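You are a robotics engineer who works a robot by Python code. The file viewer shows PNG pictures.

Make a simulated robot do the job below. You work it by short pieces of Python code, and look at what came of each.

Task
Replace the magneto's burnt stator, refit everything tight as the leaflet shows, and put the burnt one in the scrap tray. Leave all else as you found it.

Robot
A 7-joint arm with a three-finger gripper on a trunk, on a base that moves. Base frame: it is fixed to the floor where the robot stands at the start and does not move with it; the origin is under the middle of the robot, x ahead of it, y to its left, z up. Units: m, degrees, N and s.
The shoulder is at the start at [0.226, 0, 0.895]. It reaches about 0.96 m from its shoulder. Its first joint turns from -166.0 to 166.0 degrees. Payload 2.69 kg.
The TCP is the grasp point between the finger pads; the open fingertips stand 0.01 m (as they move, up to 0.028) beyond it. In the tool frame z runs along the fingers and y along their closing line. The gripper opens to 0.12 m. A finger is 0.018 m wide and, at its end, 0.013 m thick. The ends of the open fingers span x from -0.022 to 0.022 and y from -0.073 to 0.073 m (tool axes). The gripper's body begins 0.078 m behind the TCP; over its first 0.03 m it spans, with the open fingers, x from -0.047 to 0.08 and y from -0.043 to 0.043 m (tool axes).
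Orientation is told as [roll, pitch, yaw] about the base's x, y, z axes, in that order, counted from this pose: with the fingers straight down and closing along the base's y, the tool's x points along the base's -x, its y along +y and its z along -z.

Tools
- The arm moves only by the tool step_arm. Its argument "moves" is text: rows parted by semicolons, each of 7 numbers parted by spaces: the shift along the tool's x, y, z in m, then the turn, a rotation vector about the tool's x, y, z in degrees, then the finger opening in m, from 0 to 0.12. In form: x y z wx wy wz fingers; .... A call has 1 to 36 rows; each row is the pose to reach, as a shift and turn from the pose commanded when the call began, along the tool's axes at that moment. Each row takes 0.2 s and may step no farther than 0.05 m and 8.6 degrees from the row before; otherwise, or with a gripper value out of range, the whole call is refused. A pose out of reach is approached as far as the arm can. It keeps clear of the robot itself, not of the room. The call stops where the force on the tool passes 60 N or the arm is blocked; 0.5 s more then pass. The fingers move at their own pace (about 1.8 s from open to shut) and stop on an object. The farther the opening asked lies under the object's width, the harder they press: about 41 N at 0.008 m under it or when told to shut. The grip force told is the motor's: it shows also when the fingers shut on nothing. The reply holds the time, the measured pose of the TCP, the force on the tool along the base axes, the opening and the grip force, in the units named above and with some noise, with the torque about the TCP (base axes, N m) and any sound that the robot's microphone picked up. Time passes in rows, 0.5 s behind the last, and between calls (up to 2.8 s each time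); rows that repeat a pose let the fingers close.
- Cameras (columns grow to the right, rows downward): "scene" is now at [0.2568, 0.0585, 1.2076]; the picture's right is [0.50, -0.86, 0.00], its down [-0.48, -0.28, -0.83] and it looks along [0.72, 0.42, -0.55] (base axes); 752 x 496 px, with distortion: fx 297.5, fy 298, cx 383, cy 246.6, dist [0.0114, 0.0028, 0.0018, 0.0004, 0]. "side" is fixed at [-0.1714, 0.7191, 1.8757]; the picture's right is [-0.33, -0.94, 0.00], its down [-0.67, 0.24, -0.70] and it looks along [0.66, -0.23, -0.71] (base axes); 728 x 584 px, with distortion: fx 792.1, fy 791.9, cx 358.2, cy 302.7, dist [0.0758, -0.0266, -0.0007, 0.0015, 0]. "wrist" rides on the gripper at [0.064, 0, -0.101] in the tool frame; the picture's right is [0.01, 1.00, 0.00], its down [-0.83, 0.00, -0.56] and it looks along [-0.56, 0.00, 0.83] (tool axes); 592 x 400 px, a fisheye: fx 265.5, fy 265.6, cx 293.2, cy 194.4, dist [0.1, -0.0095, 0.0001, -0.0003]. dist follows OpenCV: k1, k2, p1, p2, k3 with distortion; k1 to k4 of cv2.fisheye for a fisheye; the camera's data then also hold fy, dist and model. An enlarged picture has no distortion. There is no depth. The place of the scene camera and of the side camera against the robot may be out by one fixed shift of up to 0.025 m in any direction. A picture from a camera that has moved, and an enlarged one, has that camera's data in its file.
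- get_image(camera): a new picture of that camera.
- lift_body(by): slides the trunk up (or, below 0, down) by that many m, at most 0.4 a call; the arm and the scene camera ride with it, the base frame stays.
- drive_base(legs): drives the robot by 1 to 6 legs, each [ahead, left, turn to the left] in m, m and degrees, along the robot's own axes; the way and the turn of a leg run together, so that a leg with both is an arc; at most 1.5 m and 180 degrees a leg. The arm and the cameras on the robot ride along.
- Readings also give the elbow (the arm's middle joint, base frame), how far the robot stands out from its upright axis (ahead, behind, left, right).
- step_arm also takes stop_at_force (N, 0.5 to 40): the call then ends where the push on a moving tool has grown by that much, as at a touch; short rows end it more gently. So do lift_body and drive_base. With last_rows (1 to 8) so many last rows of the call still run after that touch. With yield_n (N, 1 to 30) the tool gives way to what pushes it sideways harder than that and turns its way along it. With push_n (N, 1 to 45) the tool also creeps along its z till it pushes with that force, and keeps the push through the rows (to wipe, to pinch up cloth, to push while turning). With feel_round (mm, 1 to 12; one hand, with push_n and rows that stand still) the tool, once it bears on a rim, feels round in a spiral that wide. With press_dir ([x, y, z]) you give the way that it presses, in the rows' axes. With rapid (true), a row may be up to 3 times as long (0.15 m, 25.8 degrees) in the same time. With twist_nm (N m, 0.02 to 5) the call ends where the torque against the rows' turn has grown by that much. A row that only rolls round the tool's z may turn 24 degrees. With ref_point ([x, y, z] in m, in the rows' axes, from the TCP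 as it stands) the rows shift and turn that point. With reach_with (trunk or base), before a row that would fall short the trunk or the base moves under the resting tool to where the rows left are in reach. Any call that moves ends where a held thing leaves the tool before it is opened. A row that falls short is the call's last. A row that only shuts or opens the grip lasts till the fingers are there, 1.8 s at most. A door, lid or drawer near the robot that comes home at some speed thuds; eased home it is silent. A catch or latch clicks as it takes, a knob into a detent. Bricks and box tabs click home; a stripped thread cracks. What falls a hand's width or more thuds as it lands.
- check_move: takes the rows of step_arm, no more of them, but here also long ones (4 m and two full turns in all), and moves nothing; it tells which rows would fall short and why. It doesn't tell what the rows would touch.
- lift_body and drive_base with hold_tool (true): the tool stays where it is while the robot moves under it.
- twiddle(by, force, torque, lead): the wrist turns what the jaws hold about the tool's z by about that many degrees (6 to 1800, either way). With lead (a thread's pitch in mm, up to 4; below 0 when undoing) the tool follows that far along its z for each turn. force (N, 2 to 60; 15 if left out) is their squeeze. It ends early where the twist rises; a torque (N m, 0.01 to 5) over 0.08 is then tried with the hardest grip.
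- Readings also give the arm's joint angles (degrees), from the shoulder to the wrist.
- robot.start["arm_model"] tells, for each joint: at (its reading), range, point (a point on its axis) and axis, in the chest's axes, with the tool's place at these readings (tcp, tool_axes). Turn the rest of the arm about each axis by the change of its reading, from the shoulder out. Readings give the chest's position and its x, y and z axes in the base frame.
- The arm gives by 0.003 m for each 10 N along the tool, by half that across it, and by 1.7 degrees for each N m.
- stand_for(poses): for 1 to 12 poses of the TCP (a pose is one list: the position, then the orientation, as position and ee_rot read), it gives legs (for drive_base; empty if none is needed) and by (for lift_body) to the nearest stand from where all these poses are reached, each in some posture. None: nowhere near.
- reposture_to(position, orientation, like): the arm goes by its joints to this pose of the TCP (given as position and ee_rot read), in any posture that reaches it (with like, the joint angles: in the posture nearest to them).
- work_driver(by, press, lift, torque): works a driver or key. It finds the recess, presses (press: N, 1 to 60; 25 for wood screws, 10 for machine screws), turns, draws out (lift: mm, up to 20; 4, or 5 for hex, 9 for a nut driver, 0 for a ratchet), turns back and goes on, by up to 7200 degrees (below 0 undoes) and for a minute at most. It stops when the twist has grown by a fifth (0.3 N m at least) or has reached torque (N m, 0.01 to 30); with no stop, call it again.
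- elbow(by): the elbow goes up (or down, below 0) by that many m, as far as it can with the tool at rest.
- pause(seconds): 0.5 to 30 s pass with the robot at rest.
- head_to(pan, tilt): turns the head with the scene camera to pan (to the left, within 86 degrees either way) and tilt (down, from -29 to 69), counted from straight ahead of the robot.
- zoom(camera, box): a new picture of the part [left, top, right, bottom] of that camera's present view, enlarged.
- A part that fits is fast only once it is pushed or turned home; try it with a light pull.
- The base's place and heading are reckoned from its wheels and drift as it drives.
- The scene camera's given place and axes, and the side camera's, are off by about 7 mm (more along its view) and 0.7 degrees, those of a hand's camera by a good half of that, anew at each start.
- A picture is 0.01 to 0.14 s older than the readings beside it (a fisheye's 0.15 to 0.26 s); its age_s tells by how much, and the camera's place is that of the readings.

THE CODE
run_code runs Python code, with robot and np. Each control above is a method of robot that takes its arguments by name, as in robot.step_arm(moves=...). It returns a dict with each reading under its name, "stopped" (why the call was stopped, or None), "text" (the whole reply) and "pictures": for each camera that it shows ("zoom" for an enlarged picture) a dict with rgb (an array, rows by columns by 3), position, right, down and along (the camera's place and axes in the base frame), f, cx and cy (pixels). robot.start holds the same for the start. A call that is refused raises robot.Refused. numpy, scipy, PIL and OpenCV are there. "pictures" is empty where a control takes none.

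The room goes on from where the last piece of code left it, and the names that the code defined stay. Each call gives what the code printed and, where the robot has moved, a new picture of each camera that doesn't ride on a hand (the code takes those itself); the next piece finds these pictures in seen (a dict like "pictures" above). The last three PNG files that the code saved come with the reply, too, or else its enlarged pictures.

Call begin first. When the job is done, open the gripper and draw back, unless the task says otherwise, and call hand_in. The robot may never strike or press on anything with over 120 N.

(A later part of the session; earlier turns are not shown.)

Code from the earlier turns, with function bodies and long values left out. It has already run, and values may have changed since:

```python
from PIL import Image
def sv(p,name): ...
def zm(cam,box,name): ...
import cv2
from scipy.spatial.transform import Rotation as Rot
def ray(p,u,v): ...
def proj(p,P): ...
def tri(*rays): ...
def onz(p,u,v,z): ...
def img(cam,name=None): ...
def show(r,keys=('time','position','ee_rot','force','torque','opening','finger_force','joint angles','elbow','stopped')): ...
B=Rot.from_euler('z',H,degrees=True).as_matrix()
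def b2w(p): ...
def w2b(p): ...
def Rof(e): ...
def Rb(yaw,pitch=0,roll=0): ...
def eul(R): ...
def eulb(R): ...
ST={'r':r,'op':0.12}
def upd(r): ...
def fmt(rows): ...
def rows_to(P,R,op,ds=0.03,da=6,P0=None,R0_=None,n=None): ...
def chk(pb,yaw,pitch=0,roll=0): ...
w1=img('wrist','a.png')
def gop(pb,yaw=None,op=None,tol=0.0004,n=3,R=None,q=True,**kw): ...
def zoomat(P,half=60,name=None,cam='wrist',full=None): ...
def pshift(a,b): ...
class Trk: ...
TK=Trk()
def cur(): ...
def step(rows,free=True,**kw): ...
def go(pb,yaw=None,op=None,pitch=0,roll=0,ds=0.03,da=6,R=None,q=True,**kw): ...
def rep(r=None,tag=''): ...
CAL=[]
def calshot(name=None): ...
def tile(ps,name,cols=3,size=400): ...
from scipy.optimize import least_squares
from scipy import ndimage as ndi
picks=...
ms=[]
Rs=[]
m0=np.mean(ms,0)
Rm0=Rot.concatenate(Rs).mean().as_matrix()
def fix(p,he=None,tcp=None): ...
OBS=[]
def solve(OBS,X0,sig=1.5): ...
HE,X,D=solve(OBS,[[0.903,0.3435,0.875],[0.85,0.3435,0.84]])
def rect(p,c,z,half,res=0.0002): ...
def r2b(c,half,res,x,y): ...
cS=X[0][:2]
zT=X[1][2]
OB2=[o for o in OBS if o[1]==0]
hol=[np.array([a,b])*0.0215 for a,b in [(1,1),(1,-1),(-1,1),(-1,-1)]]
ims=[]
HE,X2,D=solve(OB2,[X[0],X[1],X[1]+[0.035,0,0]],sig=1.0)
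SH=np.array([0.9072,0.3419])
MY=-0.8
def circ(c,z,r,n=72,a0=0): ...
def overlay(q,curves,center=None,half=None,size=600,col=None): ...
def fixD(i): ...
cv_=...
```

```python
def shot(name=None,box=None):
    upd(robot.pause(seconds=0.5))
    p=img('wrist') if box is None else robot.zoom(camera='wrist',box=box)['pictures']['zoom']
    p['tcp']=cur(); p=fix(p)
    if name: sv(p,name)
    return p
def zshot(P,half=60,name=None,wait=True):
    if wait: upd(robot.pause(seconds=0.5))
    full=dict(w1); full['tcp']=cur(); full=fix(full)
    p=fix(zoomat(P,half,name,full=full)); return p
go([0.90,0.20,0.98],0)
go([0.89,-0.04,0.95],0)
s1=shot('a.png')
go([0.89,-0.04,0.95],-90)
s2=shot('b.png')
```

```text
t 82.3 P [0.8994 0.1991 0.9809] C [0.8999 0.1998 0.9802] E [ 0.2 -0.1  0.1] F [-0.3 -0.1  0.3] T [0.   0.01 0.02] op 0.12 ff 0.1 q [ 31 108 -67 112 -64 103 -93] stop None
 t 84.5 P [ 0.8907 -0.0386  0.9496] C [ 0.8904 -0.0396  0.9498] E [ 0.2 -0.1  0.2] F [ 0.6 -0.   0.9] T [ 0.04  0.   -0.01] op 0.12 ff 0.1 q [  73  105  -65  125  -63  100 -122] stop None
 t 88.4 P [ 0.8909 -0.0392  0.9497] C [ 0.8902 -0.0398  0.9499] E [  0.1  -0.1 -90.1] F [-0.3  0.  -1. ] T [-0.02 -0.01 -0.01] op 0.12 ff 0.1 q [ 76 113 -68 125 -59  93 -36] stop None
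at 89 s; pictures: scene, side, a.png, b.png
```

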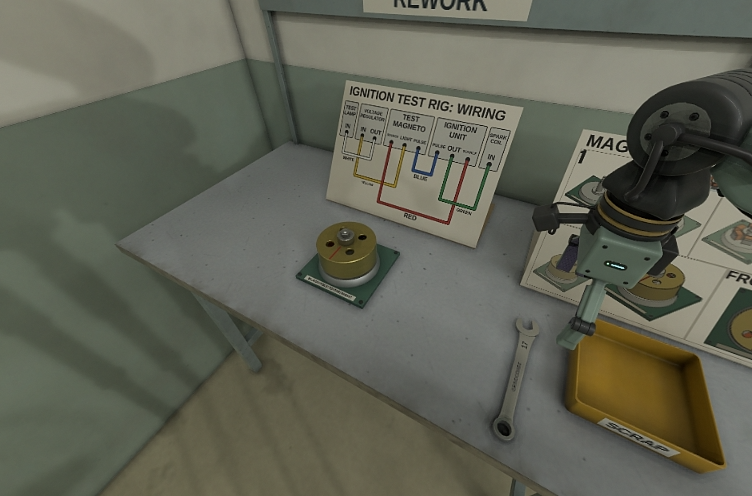

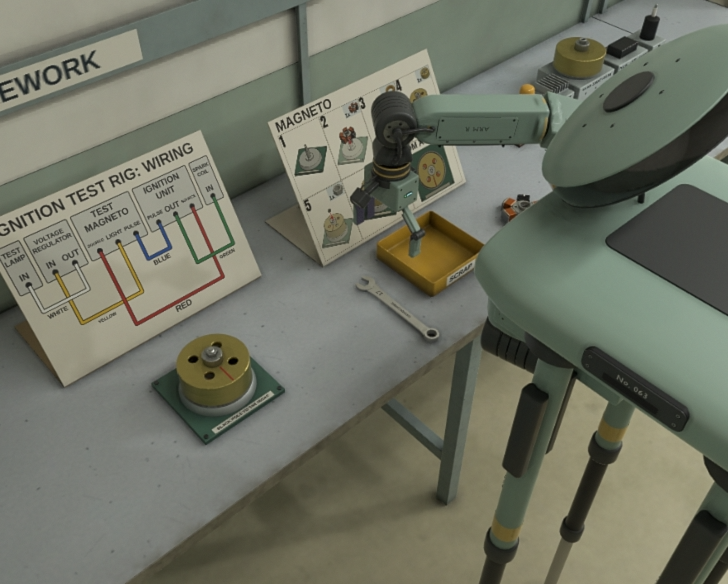

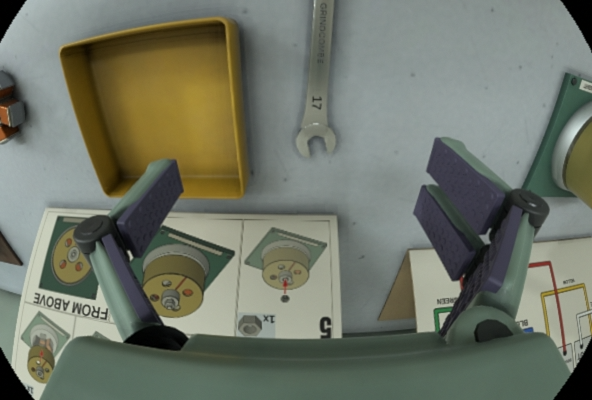

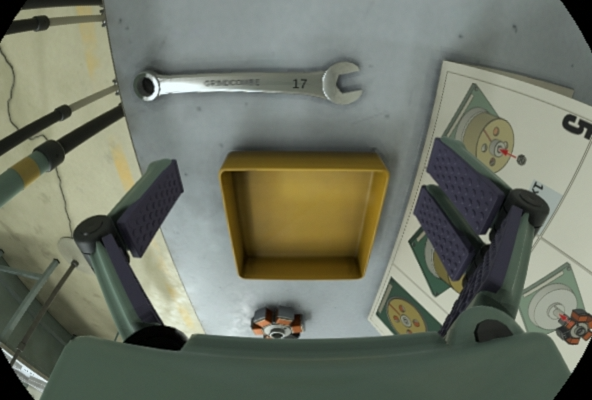

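```python
go([0.79,-0.04,0.89],-90)
s3=zshot([0.765,-0.02,0.80],45,'a.png')
go([0.80,-0.025,0.90],0)
s4=zshot([0.765,-0.02,0.80],45,'b.png')
s4f=shot()
go([0.86,0.12,0.90],0)
FS={}
def down(dz,f=3,st=0.003,**kw):
    p,R=cur(); n=int(np.ceil(abs(dz)/st)); d=R.T@np.array([0,0,-dz])
    rows=[list(d*(i/n))+[0,0,0,ST['op']] for i in range(1,n+1)]
    return step(rows,stop_at_force=f,**kw)
def grip(op,n=1):
    return step([[0,0,0,0,0,0,op]]*n)
go([0.86,0.12,0.835],0,stop_at_force=4)
r=down(0.045,3,0.0015); rep(r); r=upd(robot.pause(seconds=0.5)); rep(r)
go([0.86,0.12,0.86],0)
```

```text
t 90.8 P [ 0.791  -0.0407  0.8909] C [ 0.7903 -0.0402  0.8902] E [  0.1  -0.1 -90. ] F [ 0.6 -0.1 -0.2] T [0.01 0.01 0.02] op 0.12 ff 0.1 q [ 88 107 -65 146 -60  89 -30] stop None
 t 94.8 P [ 0.7987 -0.025   0.8999] C [ 0.7997 -0.025   0.9   ] E [0.2 0.1 0. ] F [-0.2  0.4 -0.3] T [-0.01  0.    0.01] op 0.12 ff 0.0 q [  79   98  -62  143  -63  100 -112] stop None
 t 97.4 P [0.8597 0.1195 0.8997] C [0.86   0.1199 0.8999] E [ 0.1  0.2 -0.3] F [ 0.3 -0.5  0.2] T [ 0.01 -0.    0.  ] op 0.12 ff 0.0 q [ 49 108 -73 130 -65  90 -96] stop None
 t 100.5 P [0.8593 0.1206 0.8344] C [0.8598 0.1201 0.8349] E [ 0.2  0.1 -0.2] F [ 0.3 -0.1 -0.5] T [-0.01  0.    0.02] op 0.12 ff 0.0 q [ 48 104 -82 134 -74  85 -94] stop None
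 t 104.7 P [0.8602 0.12   0.8088] C [0.8602 0.12   0.8088] E [ 0.2  0.1 -0.2] F [0.6 0.5 0.4] T [-0.03  0.   -0.01] op 0.12 ff 0.2 q [ 48 103 -86 135 -78  84 -93] stop stopped in row 19: the force on the tool changed by as much as was asked; the commanded pose now lies on the row's line, as far along as the tool got
    ["stopped in row 19: the force on the tool changed by as much as was asked; the commanded pose now lies on the row's line, as far along as the tool got"]
 t 105.2 P [0.8602 0.12   0.8089] C [0.8602 0.12   0.8088] E [ 0.2  0.1 -0.2] F [0.4 0.5 0.6] T [ 0.   -0.02 -0.01] op 0.12 ff 0.2 q [ 48 103 -86 135 -78  84 -93] stop None
    ['mean force: [0.02, 0.35, 0.18]']
 t 106.2 P [0.8577 0.1195 0.8613] C [0.8588 0.1198 0.8607] E [-0.2 -0.1 -0.2] F [ 0.7 -0.5 -0.1] T [ 0.02  0.02 -0.02] op 0.12 ff 0.1 q [ 49 106 -78 133 -71  88 -94] stop None
at 106 s; pictures: scene, side, a.png, b.png
```

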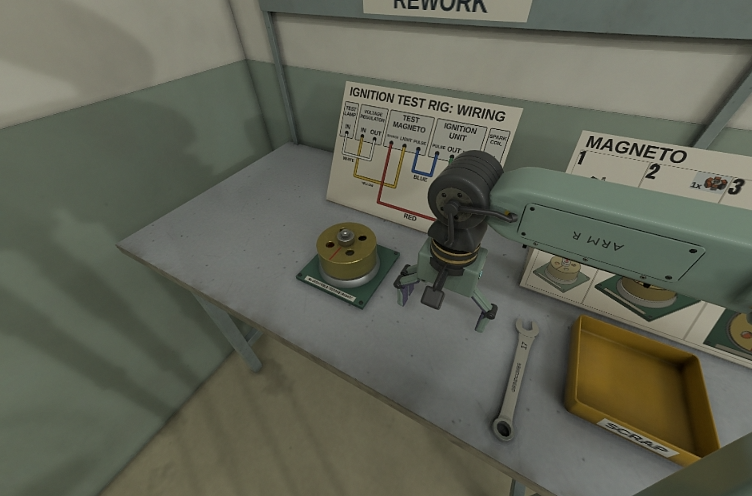

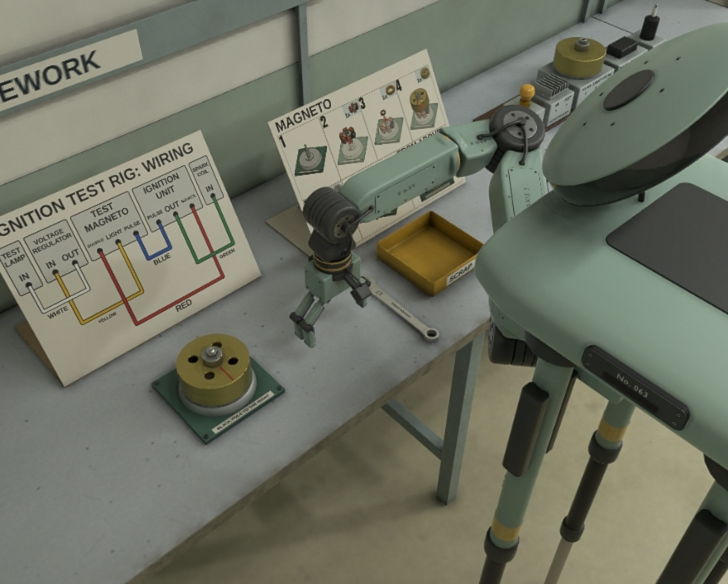

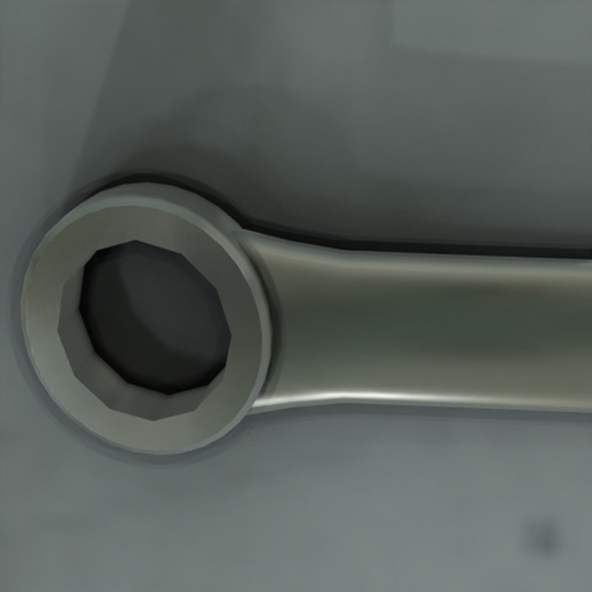

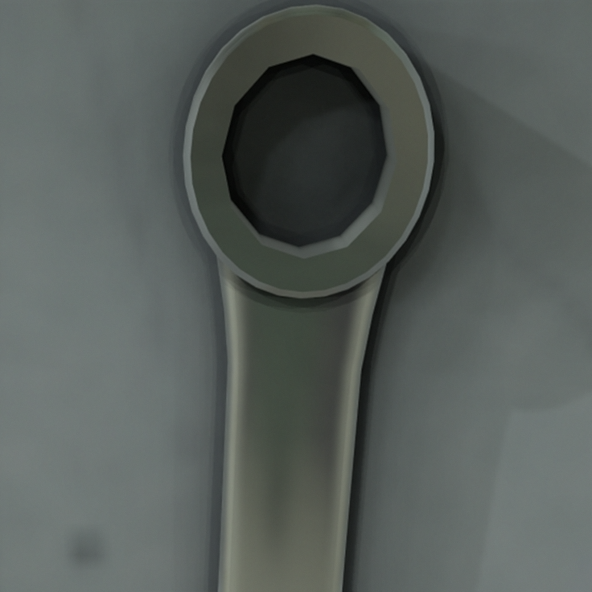

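```python
FS[0.12]=shot()
for op in (0.08,0.05,0.03,0.017,0.0):
    grip(op); FS[op]=shot(); print(op,ST['r']['opening'])
grip(0.016)
go([0.86,0.12,0.837],0)
r=down(0.025,3,0.001); rep(r); r=upd(robot.pause(seconds=0.5)); rep(r)
go([0.86,0.12,0.86],0)
tile([FS[k] for k in FS],'a.png',2,592)
print(tri(ray(s3,144,329),ray(s4,305,158))[0]@B)
ims=[rect(p,[0.85,-0.025],0.805,0.12,0.0004)[0] for p in (s1,s2,s4f)]+[rect(s4,[0.75,-0.025],0.808,0.03,0.0001)[0],rect(s3,[0.75,-0.025],0.808,0.03,0.0001)[0]]
tile(ims,'b.png',3,600)
```

```text
0.08 0.0799
0.05 0.05
0.03 0.0299
0.017 0.0168
0.0 0.0
 t 114.8 P [0.8591 0.1204 0.8384] C [0.8596 0.1202 0.8375] E [-0.3  0.   0.2] F [-0.7  0.7 -0.5] T [-0.01 -0.02 -0.01] op 0.0161 ff 0.0 q [ 48 105 -82 134 -74  86 -94] stop None
 t 117.8 P [0.8605 0.1201 0.8277] C [0.8605 0.1201 0.8277] E [-0.2  0.   0.2] F [ 0.2 -0.8  0.4] T [ 0.04 -0.02  0.01] op 0.0161 ff 0.0 q [ 48 104 -84 134 -76  85 -94] stop stopped in row 13: the force on the tool changed by as much as was asked; the commanded pose now lies on the row's line, as far along as the tool got
    ["stopped in row 13: the force on the tool changed by as much as was asked; the commanded pose now lies on the row's line, as far along as the tool got"]
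 t 118.4 P [0.8605 0.1201 0.8277] C [0.8605 0.1201 0.8277] E [-0.2  0.   0.2] F [-0.3  0.7  0.9] T [ 0.05 -0.02  0.01] op 0.0161 ff 0.0 q [ 48 104 -84 134 -76  85 -94] stop None
    ['mean force: [-0.06, 0.17, 0.56]']
 t 119.2 P [0.8597 0.1196 0.8609] C [0.8599 0.1198 0.8605] E [0.2 0.  0.1] F [ 0.5 -0.5 -0.9] T [ 0.04  0.01 -0.01] op 0.0161 ff 0.0 q [ 49 106 -78 133 -71  87 -95] stop None
[ 0.747  -0.019   0.8088]
at 119 s; pictures: scene, side, a.png, b.png
```

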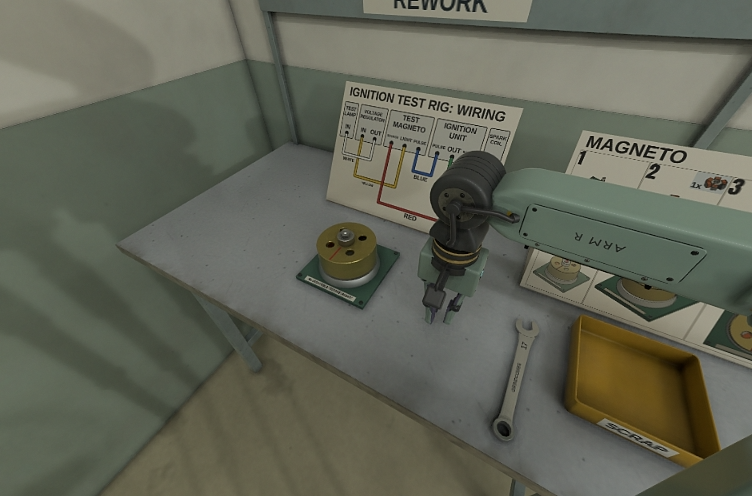

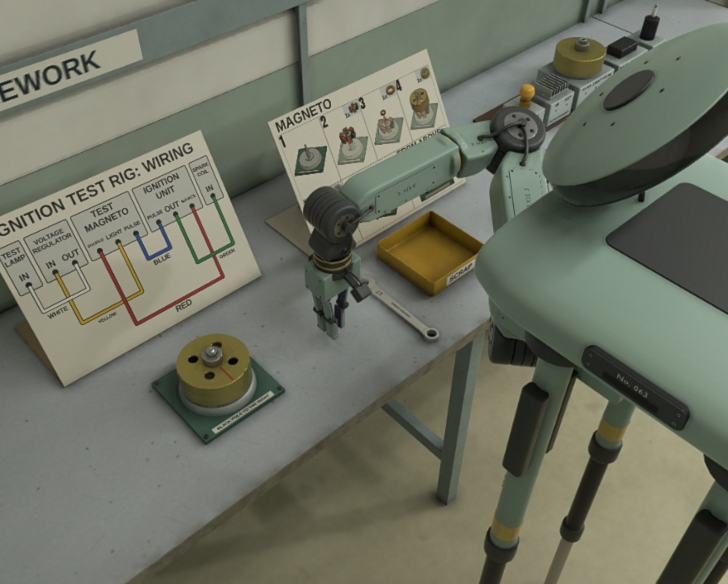

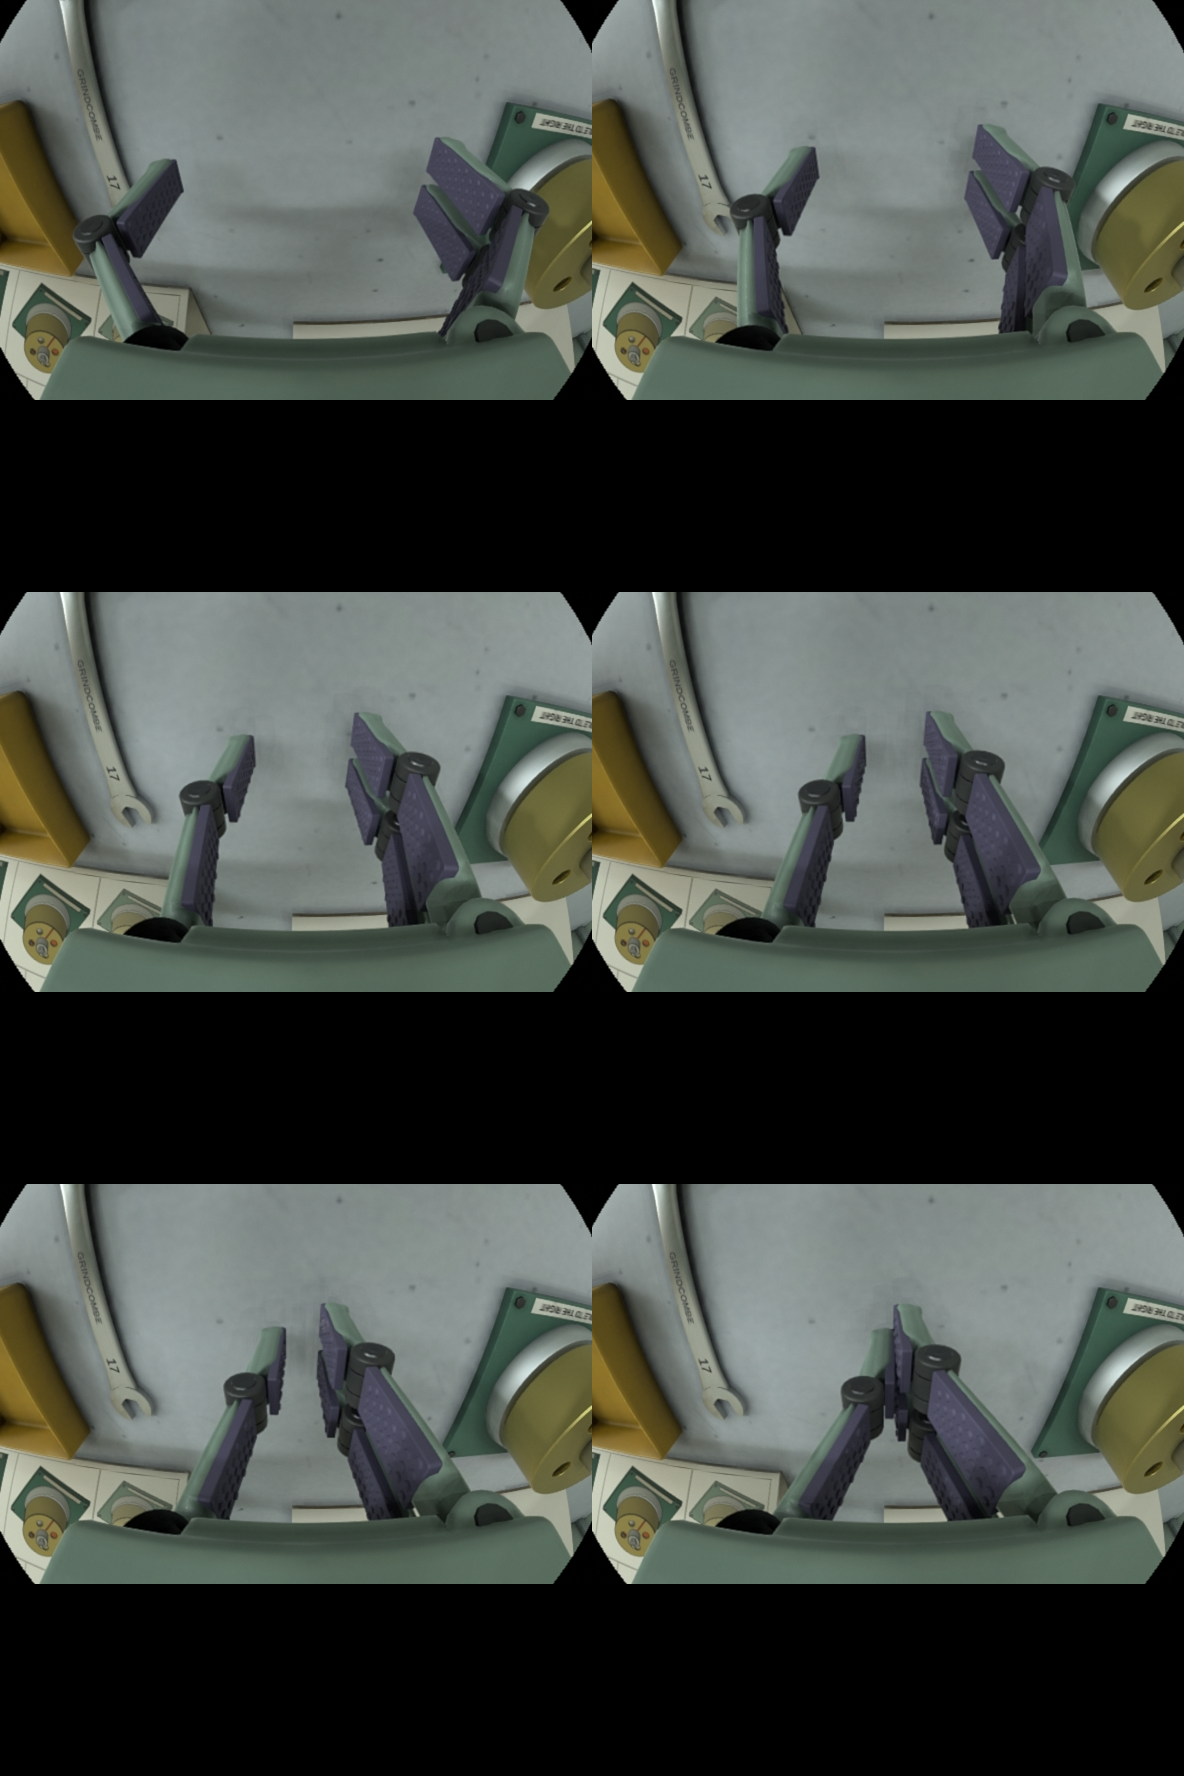

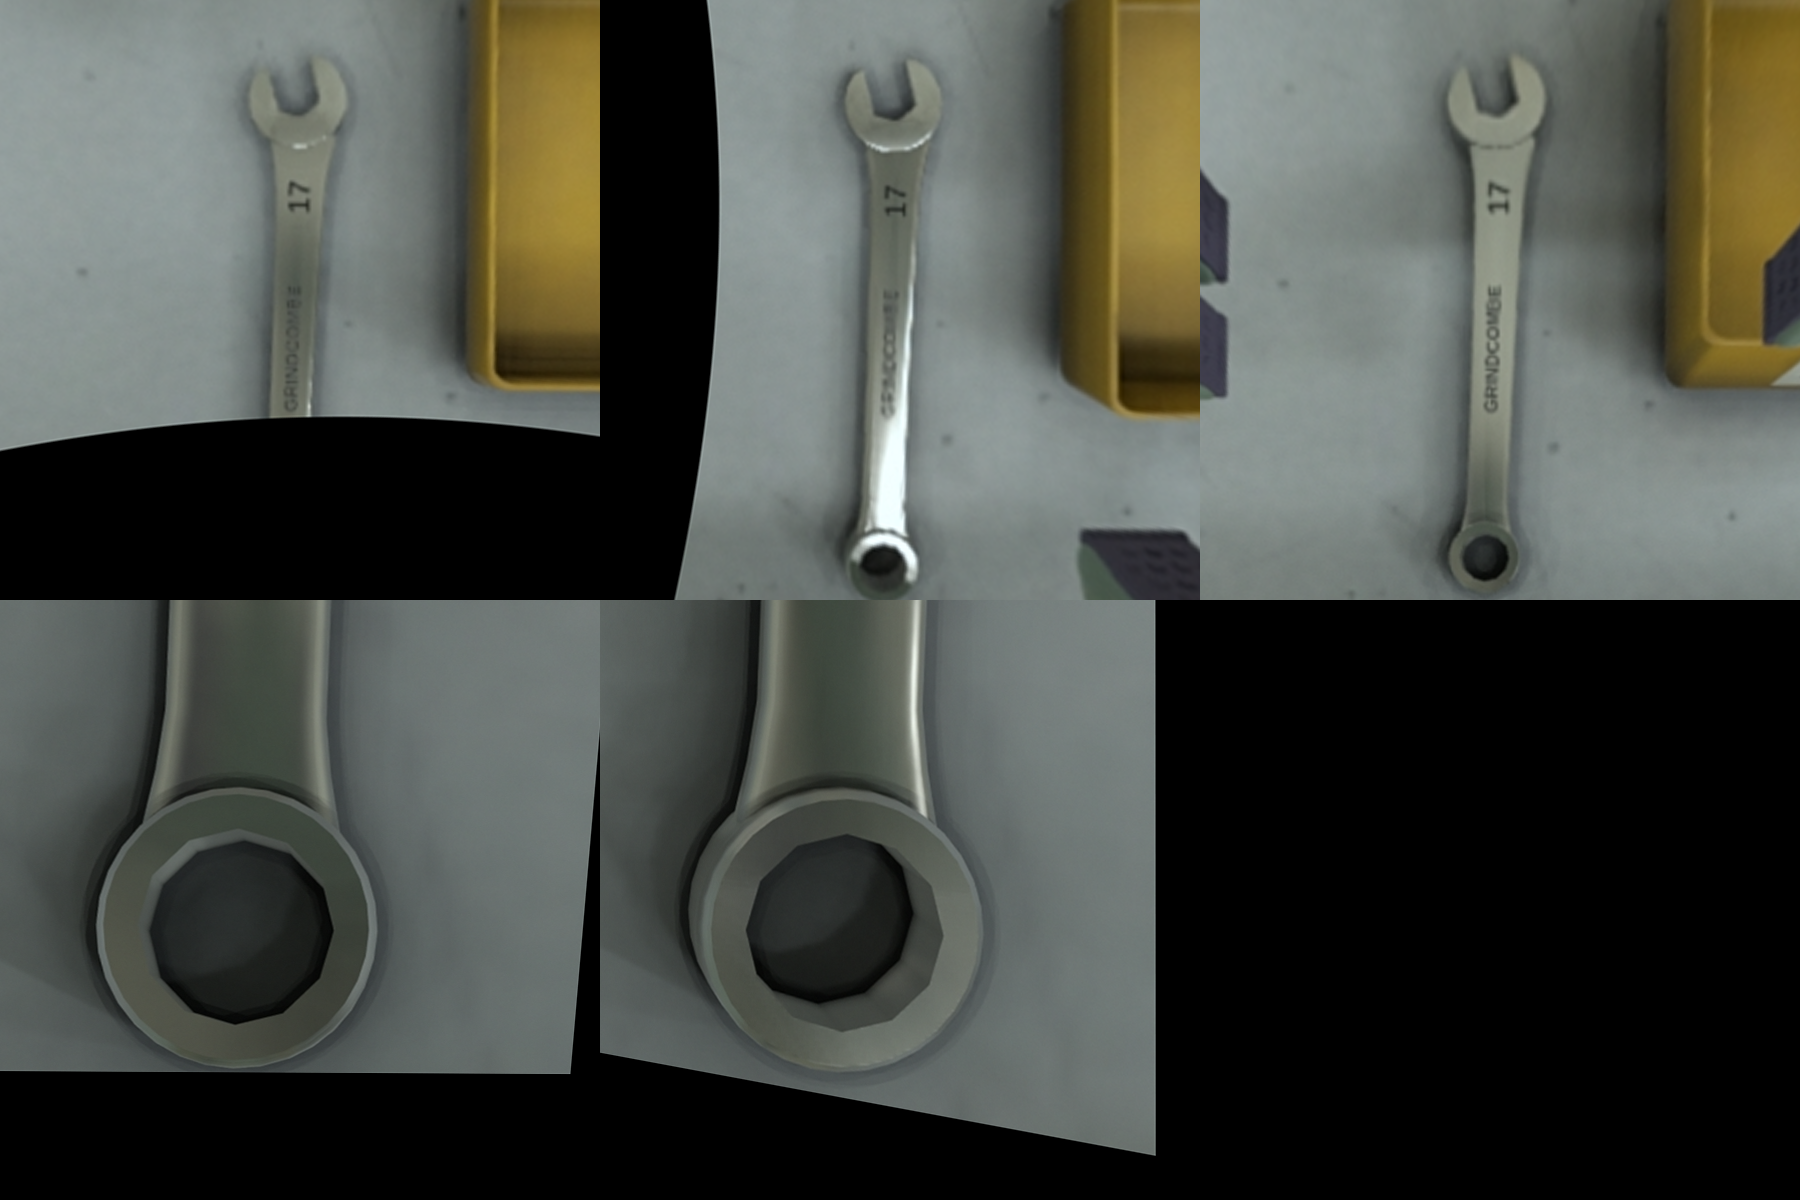

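```python
ZB=0.7995
def toolcam(p):
    q=dict(p); q['position']=HE['t']; q['right'],q['down'],q['along']=HE['R'][:,0],HE['R'][:,1],HE['R'][:,2]; return q
tc=toolcam(FS[0.0])
print(proj(tc,[[0.009,0,0.028],[0.022,0,0.028],[0.022,0.06,0.01],[0.009,-0.06,0.01],[-0.009,-0.06,0.01],[-0.022,0.06,0.01],[0.022,0.025,0.026],[0.009,-0.025,0.026]]))
SP_RING=np.array([0.747,-0.019]); SP_YAW=-1.6
SPG=np.array([0.792,-0.0202])
grip(0.042)
go([SPG[0],SPG[1],0.87],SP_YAW)
go([SPG[0],SPG[1],0.84],SP_YAW)
a=shot('a.png')
b=shot('b.png',[220,60,400,240])
```

```text
[[302.5329 143.42  ]
 [302.8431 118.8445]
 [435.8379 136.5267]
 [175.8325 160.9408]
 [184.0936 192.4636]
 [413.7764 213.3038]
 [354.7417 121.0471]
 [252.9166 145.2324]]
 t 121.7 P [ 0.7937 -0.0205  0.8711] C [ 0.7927 -0.0203  0.8704] E [ 0.1 -0.1 -1.7] F [-0.2 -0.2  0. ] T [-0.02  0.01  0.05] op 0.0419 ff 0.1 q [  80   98  -68  147  -67   95 -109] stop None
 t 122.0 P [ 0.7937 -0.0205  0.8711] C [ 0.792  -0.0202  0.84  ] E [ 0.  -0.1 -1.7] F [-0.2  0.3 -0.3] T [-0.    0.04  0.  ] op 0.0419 ff 0.1 q [  80   98  -68  147  -67   95 -109] stop None
    ['out of reach, approached as far as the arm can: row 1 (row 1: joint 4 at its end (1 is at the shoulder); short by 0.016 m and 0.0 degrees)']
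at 123 s; pictures: scene, side, a.png, b.png
```

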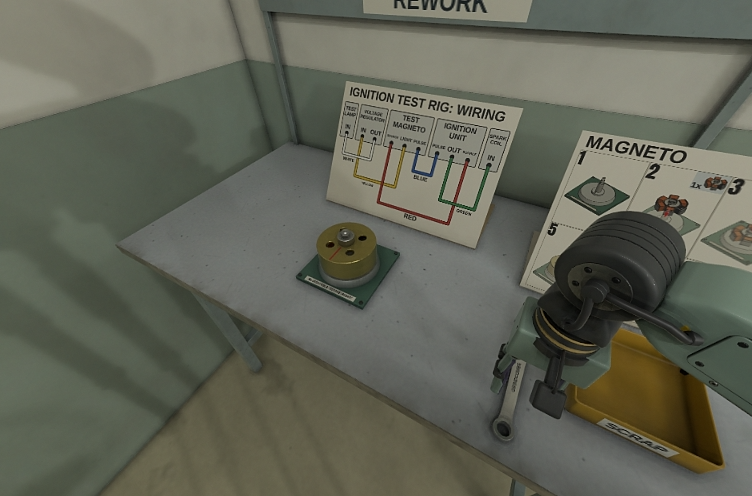

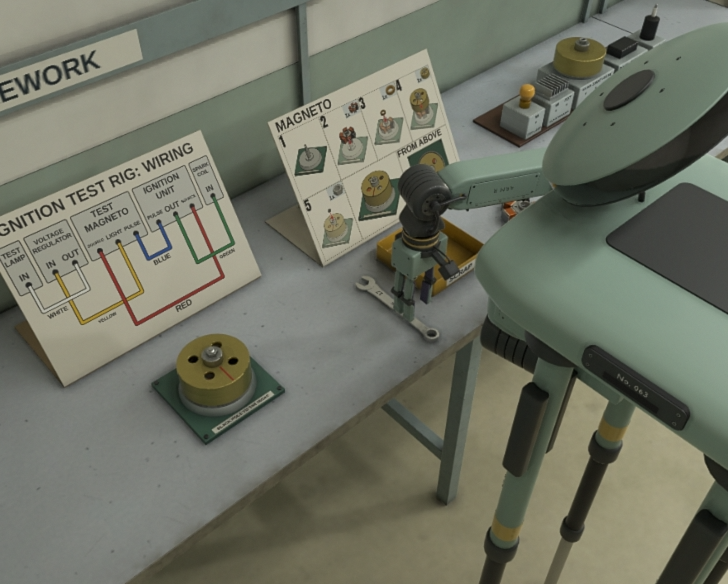

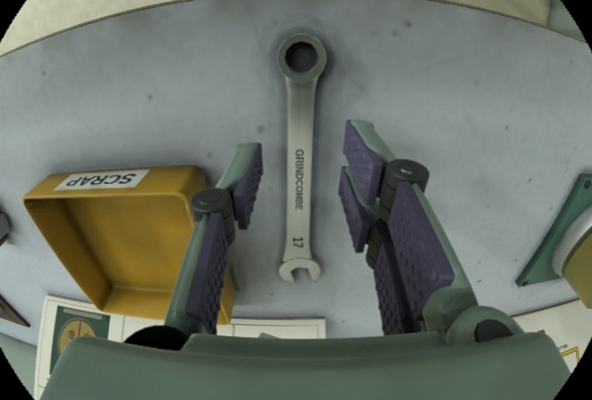

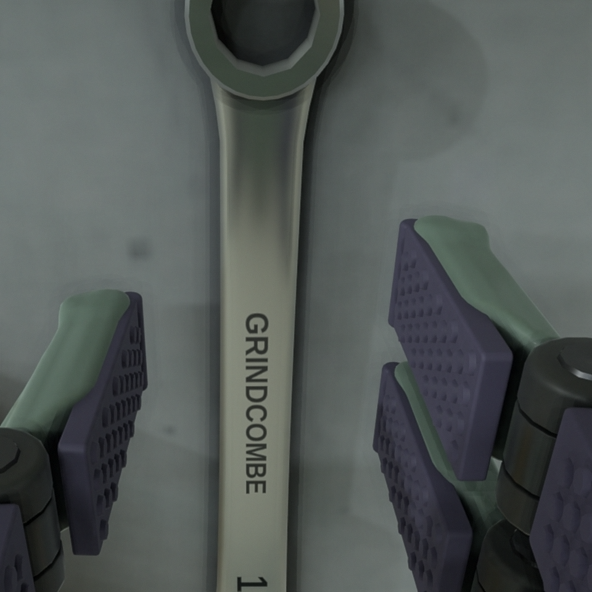

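```python
def step(rows,free=True,**kw):
    r=upd(robot.step_arm(moves=fmt(rows),**kw)); ST['op']=rows[-1][6]
    if 'out of reach' in r['text'] and not r['stopped']: r['stopped']='out of reach'
    if r['stopped'] or 'push_n' in kw or 'yield_n' in kw: TK.reset(r)
    else:
        TK.move(rows[-1],kw.get('ref_point'))
        if free and np.linalg.norm(np.array(r['force'])-[0,0,-ST.get('w',0)])<2.5: TK.obs(r)
    return r
TK.reset(ST['r'])
r=upd(robot.lift_body(by=-0.07,hold_tool=True)); TK.reset(r); rep(r); print(w2b(r['elbow']))
go([SPG[0],SPG[1],0.88],SP_YAW)
go([SPG[0],SPG[1],0.86],SP_YAW)
r=go([SPG[0],SPG[1],0.84],SP_YAW); print(w2b(r['elbow']))
a=shot('a.png')
im=rect(a,[0.84,-0.0215],0.806,0.12,0.0003)[0]; Image.fromarray(im).save('b.png')
```

```text
t 124.7 P [ 0.7934 -0.0189  0.8714] C [ 0.7934 -0.0189  0.8714] E [ 0.  -0.1 -1.7] F [ 1.3 -0.3  0.5] T [-0.02 -0.01  0.01] op 0.0419 ff 0.1 q [  80  103  -56  141  -55   99 -110] stop None
[ 0.6358 -0.3355  1.0275]
 t 125.5 P [ 0.793  -0.0208  0.8798] C [ 0.7925 -0.0205  0.8799] E [ 0.  -0.1 -1.7] F [-0.  -0.3  0. ] T [-0.03  0.01 -0.01] op 0.0419 ff 0.0 q [  80  103  -55  140  -54  100 -111] stop None
 t 126.3 P [ 0.7922 -0.0221  0.8593] C [ 0.792  -0.0209  0.8598] E [-0.1  0.4 -1.4] F [-0.4  0.6 -0.2] T [ 0.01  0.04 -0.02] op 0.0419 ff 0.1 q [  80  102  -58  142  -57   99 -110] stop None
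 t 127.0 P [ 0.7908 -0.021   0.8396] C [ 0.7916 -0.0204  0.8399] E [-0.2  0.4 -1.4] F [-0.8  0.2 -0.8] T [-0.01 -0.03 -0.01] op 0.0419 ff 0.0 q [  80  101  -61  144  -60   98 -110] stop None
[ 0.636  -0.3405  1.0096]
at 127 s; pictures: scene, side, a.png, b.png
```

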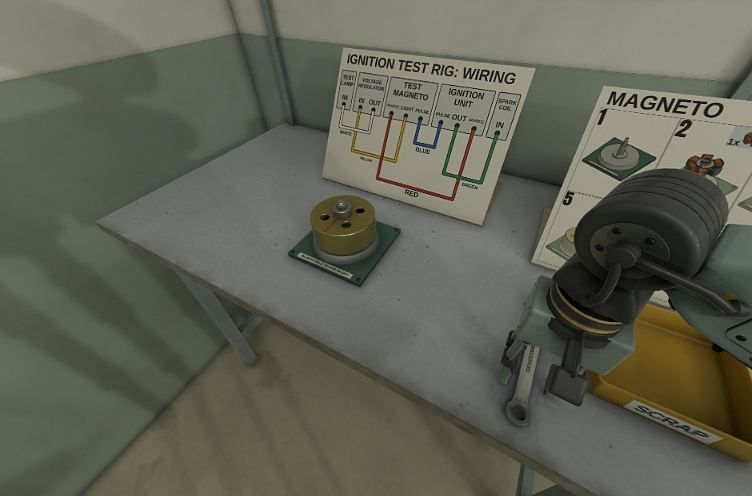

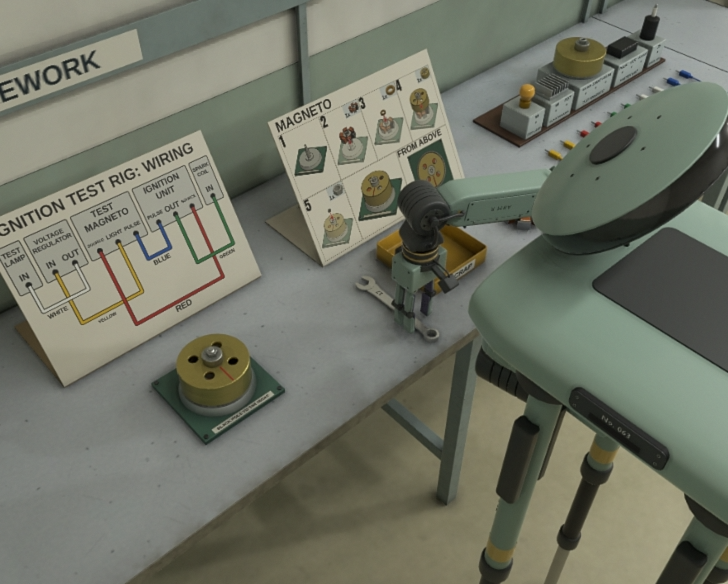

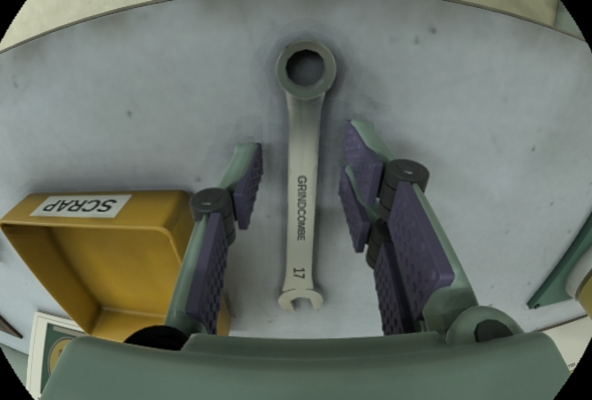

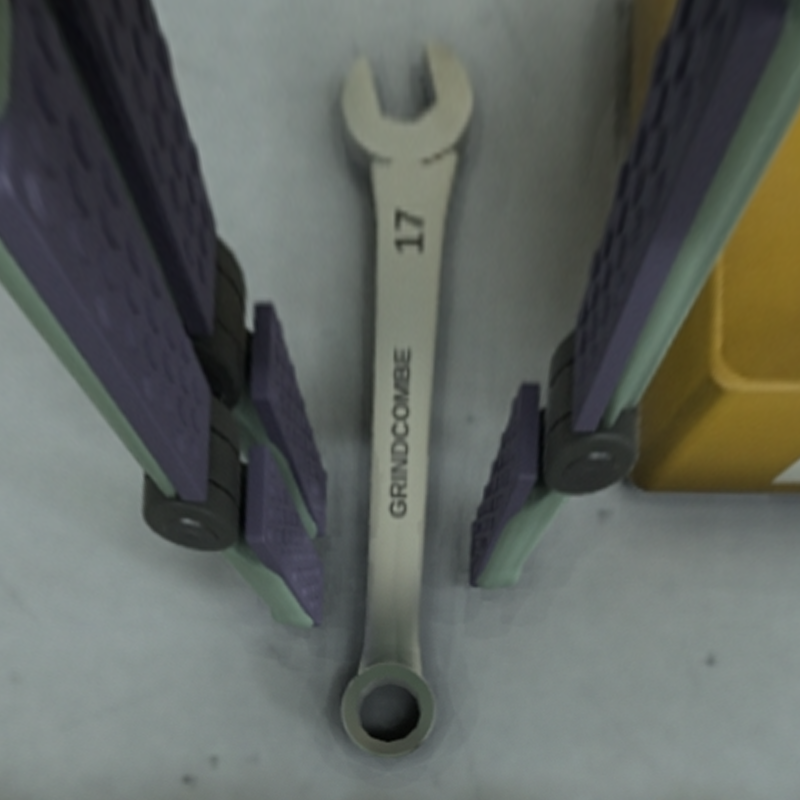

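```python
grip(0.03)
go([SPG[0],SPG[1],0.8285],SP_YAW,ds=0.003,stop_at_force=4)
r=grip(0.0); rep(r)
r=upd(robot.pause(seconds=0.5)); rep(r)
SPPOSE=cur()
a=shot()
go([SPG[0],SPG[1],0.86],SP_YAW,ds=0.008)
r=upd(robot.pause(seconds=1)); rep(r)
b=shot()
tile([a,b],'a.png',2,592)
spj=shot('b.png',[255,275,345,345])
```

```text
t 129.1 P [ 0.7916 -0.0204  0.8295] C [ 0.7919 -0.0202  0.8287] E [ 0.1  0.  -1.5] F [-0.4 -0.5  2.2] T [-0.07 -0.02  0.  ] op 0.03 ff 0.4 q [  80  100  -63  145  -62   97 -110] stop None
 t 130.1 P [ 0.7915 -0.0204  0.8294] C [ 0.7919 -0.0202  0.8287] E [ 0.1  0.  -1.5] F [-0.3  0.   0.1] T [-0.01  0.04  0.  ] op 0.0171 ff 39.3 q [  80  100  -62  145  -62   97 -110] stop None
    ['mean force: [-0.01, 0.1, 0.36]']
 t 130.6 P [ 0.7915 -0.0204  0.8294] C [ 0.7919 -0.0202  0.8287] E [ 0.1  0.  -1.5] F [-1.  -0.3  0.8] T [-0.01 -0.03  0.  ] op 0.0171 ff 41.5 q [  80  100  -62  145  -62   97 -110] stop None
    ['mean force: [0.13, 0.58, 0.22]']
 t 132.4 P [ 0.7926 -0.0204  0.8599] C [ 0.7921 -0.0202  0.86  ] E [ 0.1  0.1 -1.5] F [ 0.2  0.  -0.8] T [-0.04  0.1  -0.02] op 0.0171 ff 41.1 q [  80  102  -58  142  -57   99 -110] stop None
 t 133.4 P [ 0.7926 -0.0205  0.8597] C [ 0.7921 -0.0202  0.86  ] E [ 0.1  0.1 -1.5] F [ 0.2  0.9 -1.7] T [0.03 0.11 0.01] op 0.0171 ff 41.3 q [  80  102  -58  142  -57   99 -110] stop None
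    ['mean force: [-0.3, 0.14, -1.18]']
at 134 s; pictures: scene, side, a.png, b.png
```

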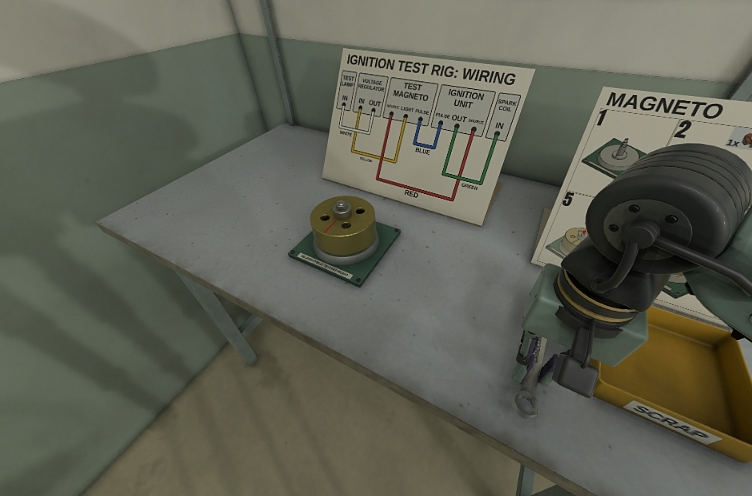

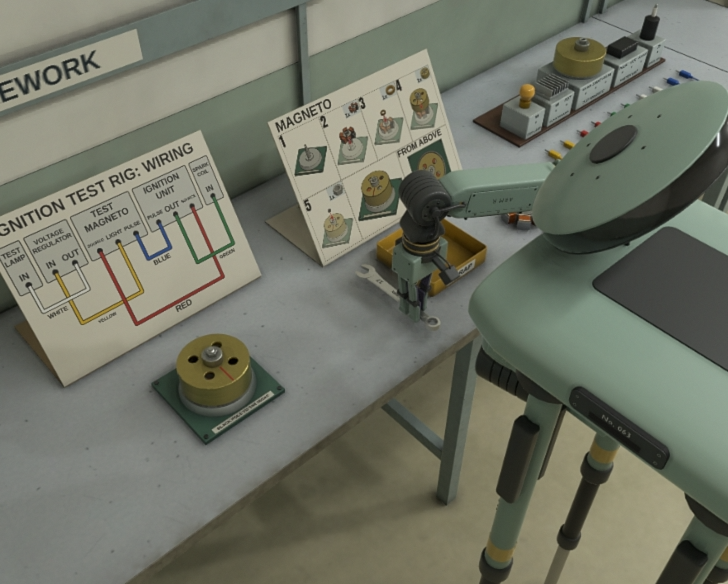

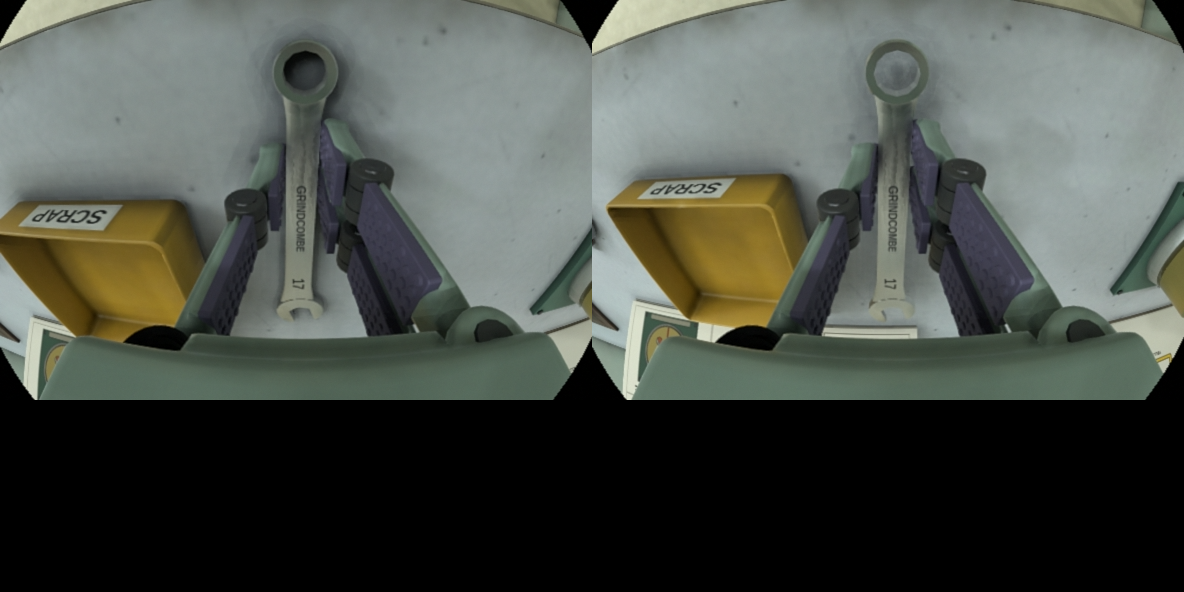

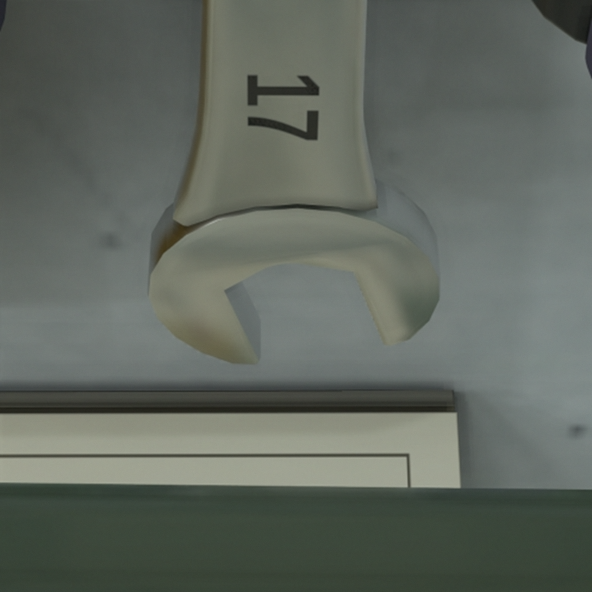

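```python
ST['w']=1.2
t=toolcam(spj)
for zt in (0.021,0.0222,0.0235):
    pts=[onz(t,u,v,zt) for u,v in [(225,290),(256,364),(353,270),(389,345),(284,263),(149,290),(440,285)]]
    print(zt,np.array(pts)[:,:2].ravel())
    d1=pts[1]-pts[0]; d2=pts[3]-pts[2]; print('  ang',np.degrees(np.arctan2(d1[1],-d1[0])),np.degrees(np.arctan2(d2[1],-d2[0])))
    d=(d1+d2)/np.linalg.norm(d1+d2); n=np.array([d[1],-d[0],0]); print('  width',(pts[2]-pts[0])@n,(pts[3]-pts[1])@n,'mid inner',(pts[0]+pts[2])/2,'mid tip',(pts[1]+pts[3])/2)
# thickness
o,d=ray(t,243,283); P=onz(t,225,290,0.0222); k=(P[0]-o[0])/d[0]; print(o+k*d,P)
im=rect(a,[0.925,-0.024],0.8065,0.03,0.0001)[0]; im2=rect(s1,[0.925,-0.024],0.8065,0.03,0.0001)[0];im3=rect(s2,[0.925,-0.024],0.8065,0.03,0.0001)[0]
tile([im,im2,im3],'a.png',3,600)
```

```text
0.021 [-0.1346 -0.0087 -0.1526 -0.0047 -0.1298  0.0079 -0.1475  0.0133 -0.1284 -0.001  -0.1348 -0.0186 -0.133   0.0193]
  ang 12.553299153460054 17.012989680022603
  width 0.017264233109691624 0.018700625595319452 mid inner [-0.1322 -0.0004  0.021 ] mid tip [-0.15    0.0043  0.021 ]
0.0222 [-0.1367 -0.0087 -0.1548 -0.0047 -0.1318  0.008  -0.1496  0.0135 -0.1303 -0.001  -0.1368 -0.0188 -0.135   0.0195]
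  ang 12.553299153460065 17.01298968002262
  width 0.017440539938575146 0.018891601237034917 mid inner [-0.1342 -0.0004  0.0222] mid tip [-0.1522  0.0044  0.0222]
0.0235 [-0.1389 -0.0088 -0.1572 -0.0047 -0.1339  0.0081 -0.152   0.0137 -0.1324 -0.001  -0.139  -0.019  -0.1372  0.0198]
  ang 12.553299153460076 17.012989680022596
  width 0.017631539003198967 0.019098491515560003 mid inner [-0.1364 -0.0003  0.0235] mid tip [-0.1546  0.0045  0.0235]
[-0.1367 -0.0064  0.0232] [-0.1367 -0.0087  0.0222]
at 134 s; pictures: a.png
```

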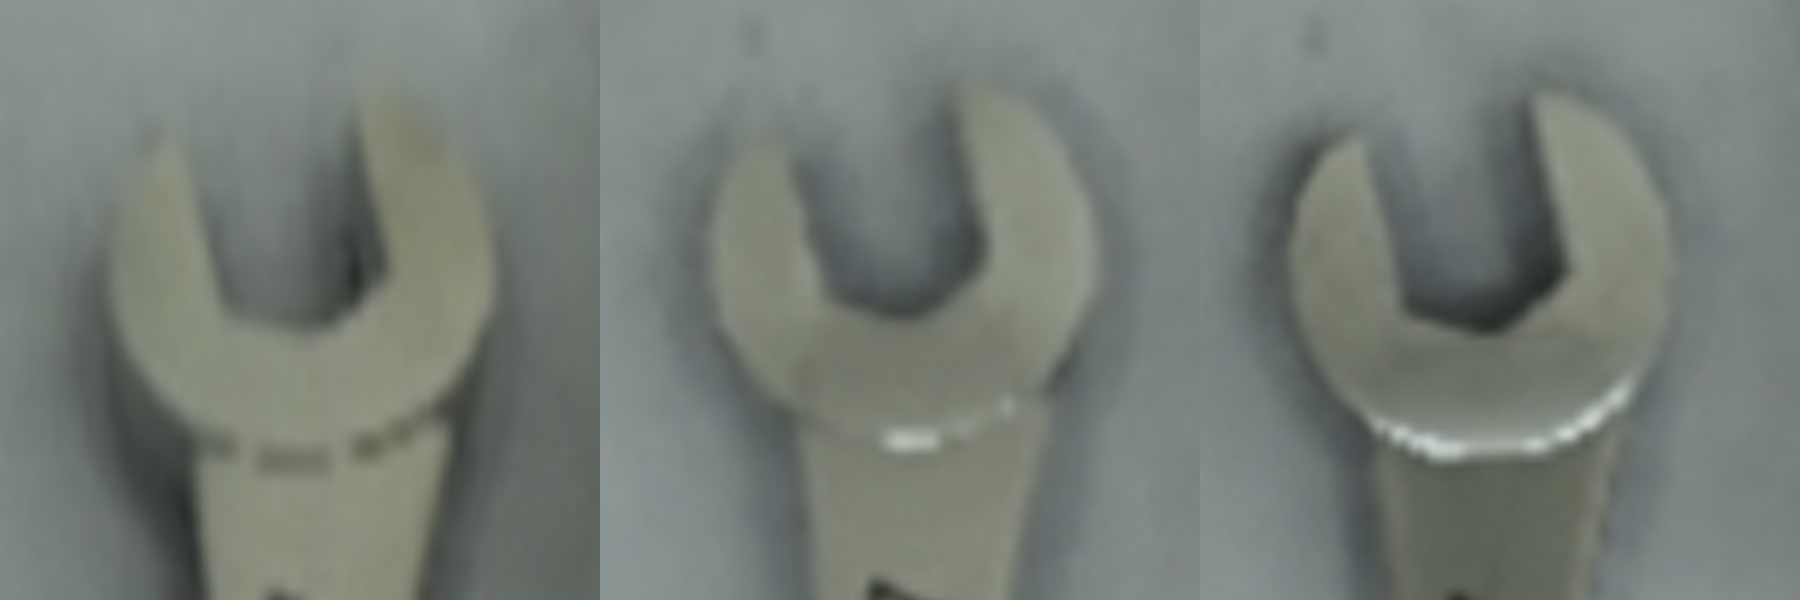

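```python
JAW=np.array([-0.1396,0.0010,0.0292])   # jaw centre, underside, tool frame
def jawpose(jd,back,zj,side=0):
    # jd: jaw direction (deg, bench), back: distance short of the shaft
    R=Rb(jd-15); a=np.radians(jd)
    J=np.array([SH[0]-back*np.cos(a)-side*np.sin(a),SH[1]-back*np.sin(a)+side*np.cos(a),zj])
    return J-B.T@R@JAW, jd-15
go([0.80,-0.02,0.96],SP_YAW)
P,y=jawpose(MY,0.035,0.93); print(P,y)
go(P,y)
P,y=jawpose(MY,0.035,0.905); go(P,y,ds=0.01)
P,y=jawpose(MY,0.022,0.898); r=go(P,y,ds=0.005); print(w2b(r['elbow']))
a=shot('a.png',[255,270,345,345])
sc=img('scene'); 
zm('scene',[315,185,375,235],'b.png'); zm('side',[180,330,250,390],'c.png');
```

```text
t 136.1 P [ 0.8007 -0.019   0.9591] C [ 0.8002 -0.0198  0.9598] E [ 0.1  0.1 -1.5] F [-0.6  0.3 -1.2] T [-0.01  0.07 -0.02] op 0.0171 ff 40.4 q [  77  109  -47  130  -46  107 -112] stop None
[0.7376 0.3794 0.9592] -15.8
 t 139.4 P [0.7382 0.3798 0.9577] C [0.7381 0.3796 0.9585] E [  0.2  -0.1 -16.1] F [ 0.2 -0.4 -1.3] T [0.06 0.1  0.01] op 0.0171 ff 41.0 q [ -3 116 -69 103 -59 102 -49] stop None
 t 140.3 P [0.738  0.3795 0.9339] C [0.7378 0.3795 0.9341] E [  0.2  -0.1 -16. ] F [ 0.7 -0.4 -0.9] T [-0.02  0.09 -0.01] op 0.0171 ff 41.0 q [ -3 115 -70 106 -60 100 -48] stop None
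 t 141.3 P [0.7505 0.3797 0.9279] C [0.7506 0.3794 0.9274] E [  0.2  -0.1 -16. ] F [ 0.3  1.  -0.7] T [-0.02  0.06  0.01] op 0.0171 ff 40.7 q [ -2 114 -71 106 -62 100 -50] stop None
[0.8672 0.0482 1.0817]
at 142 s; pictures: scene, side, a.png, b.png, c.png
```

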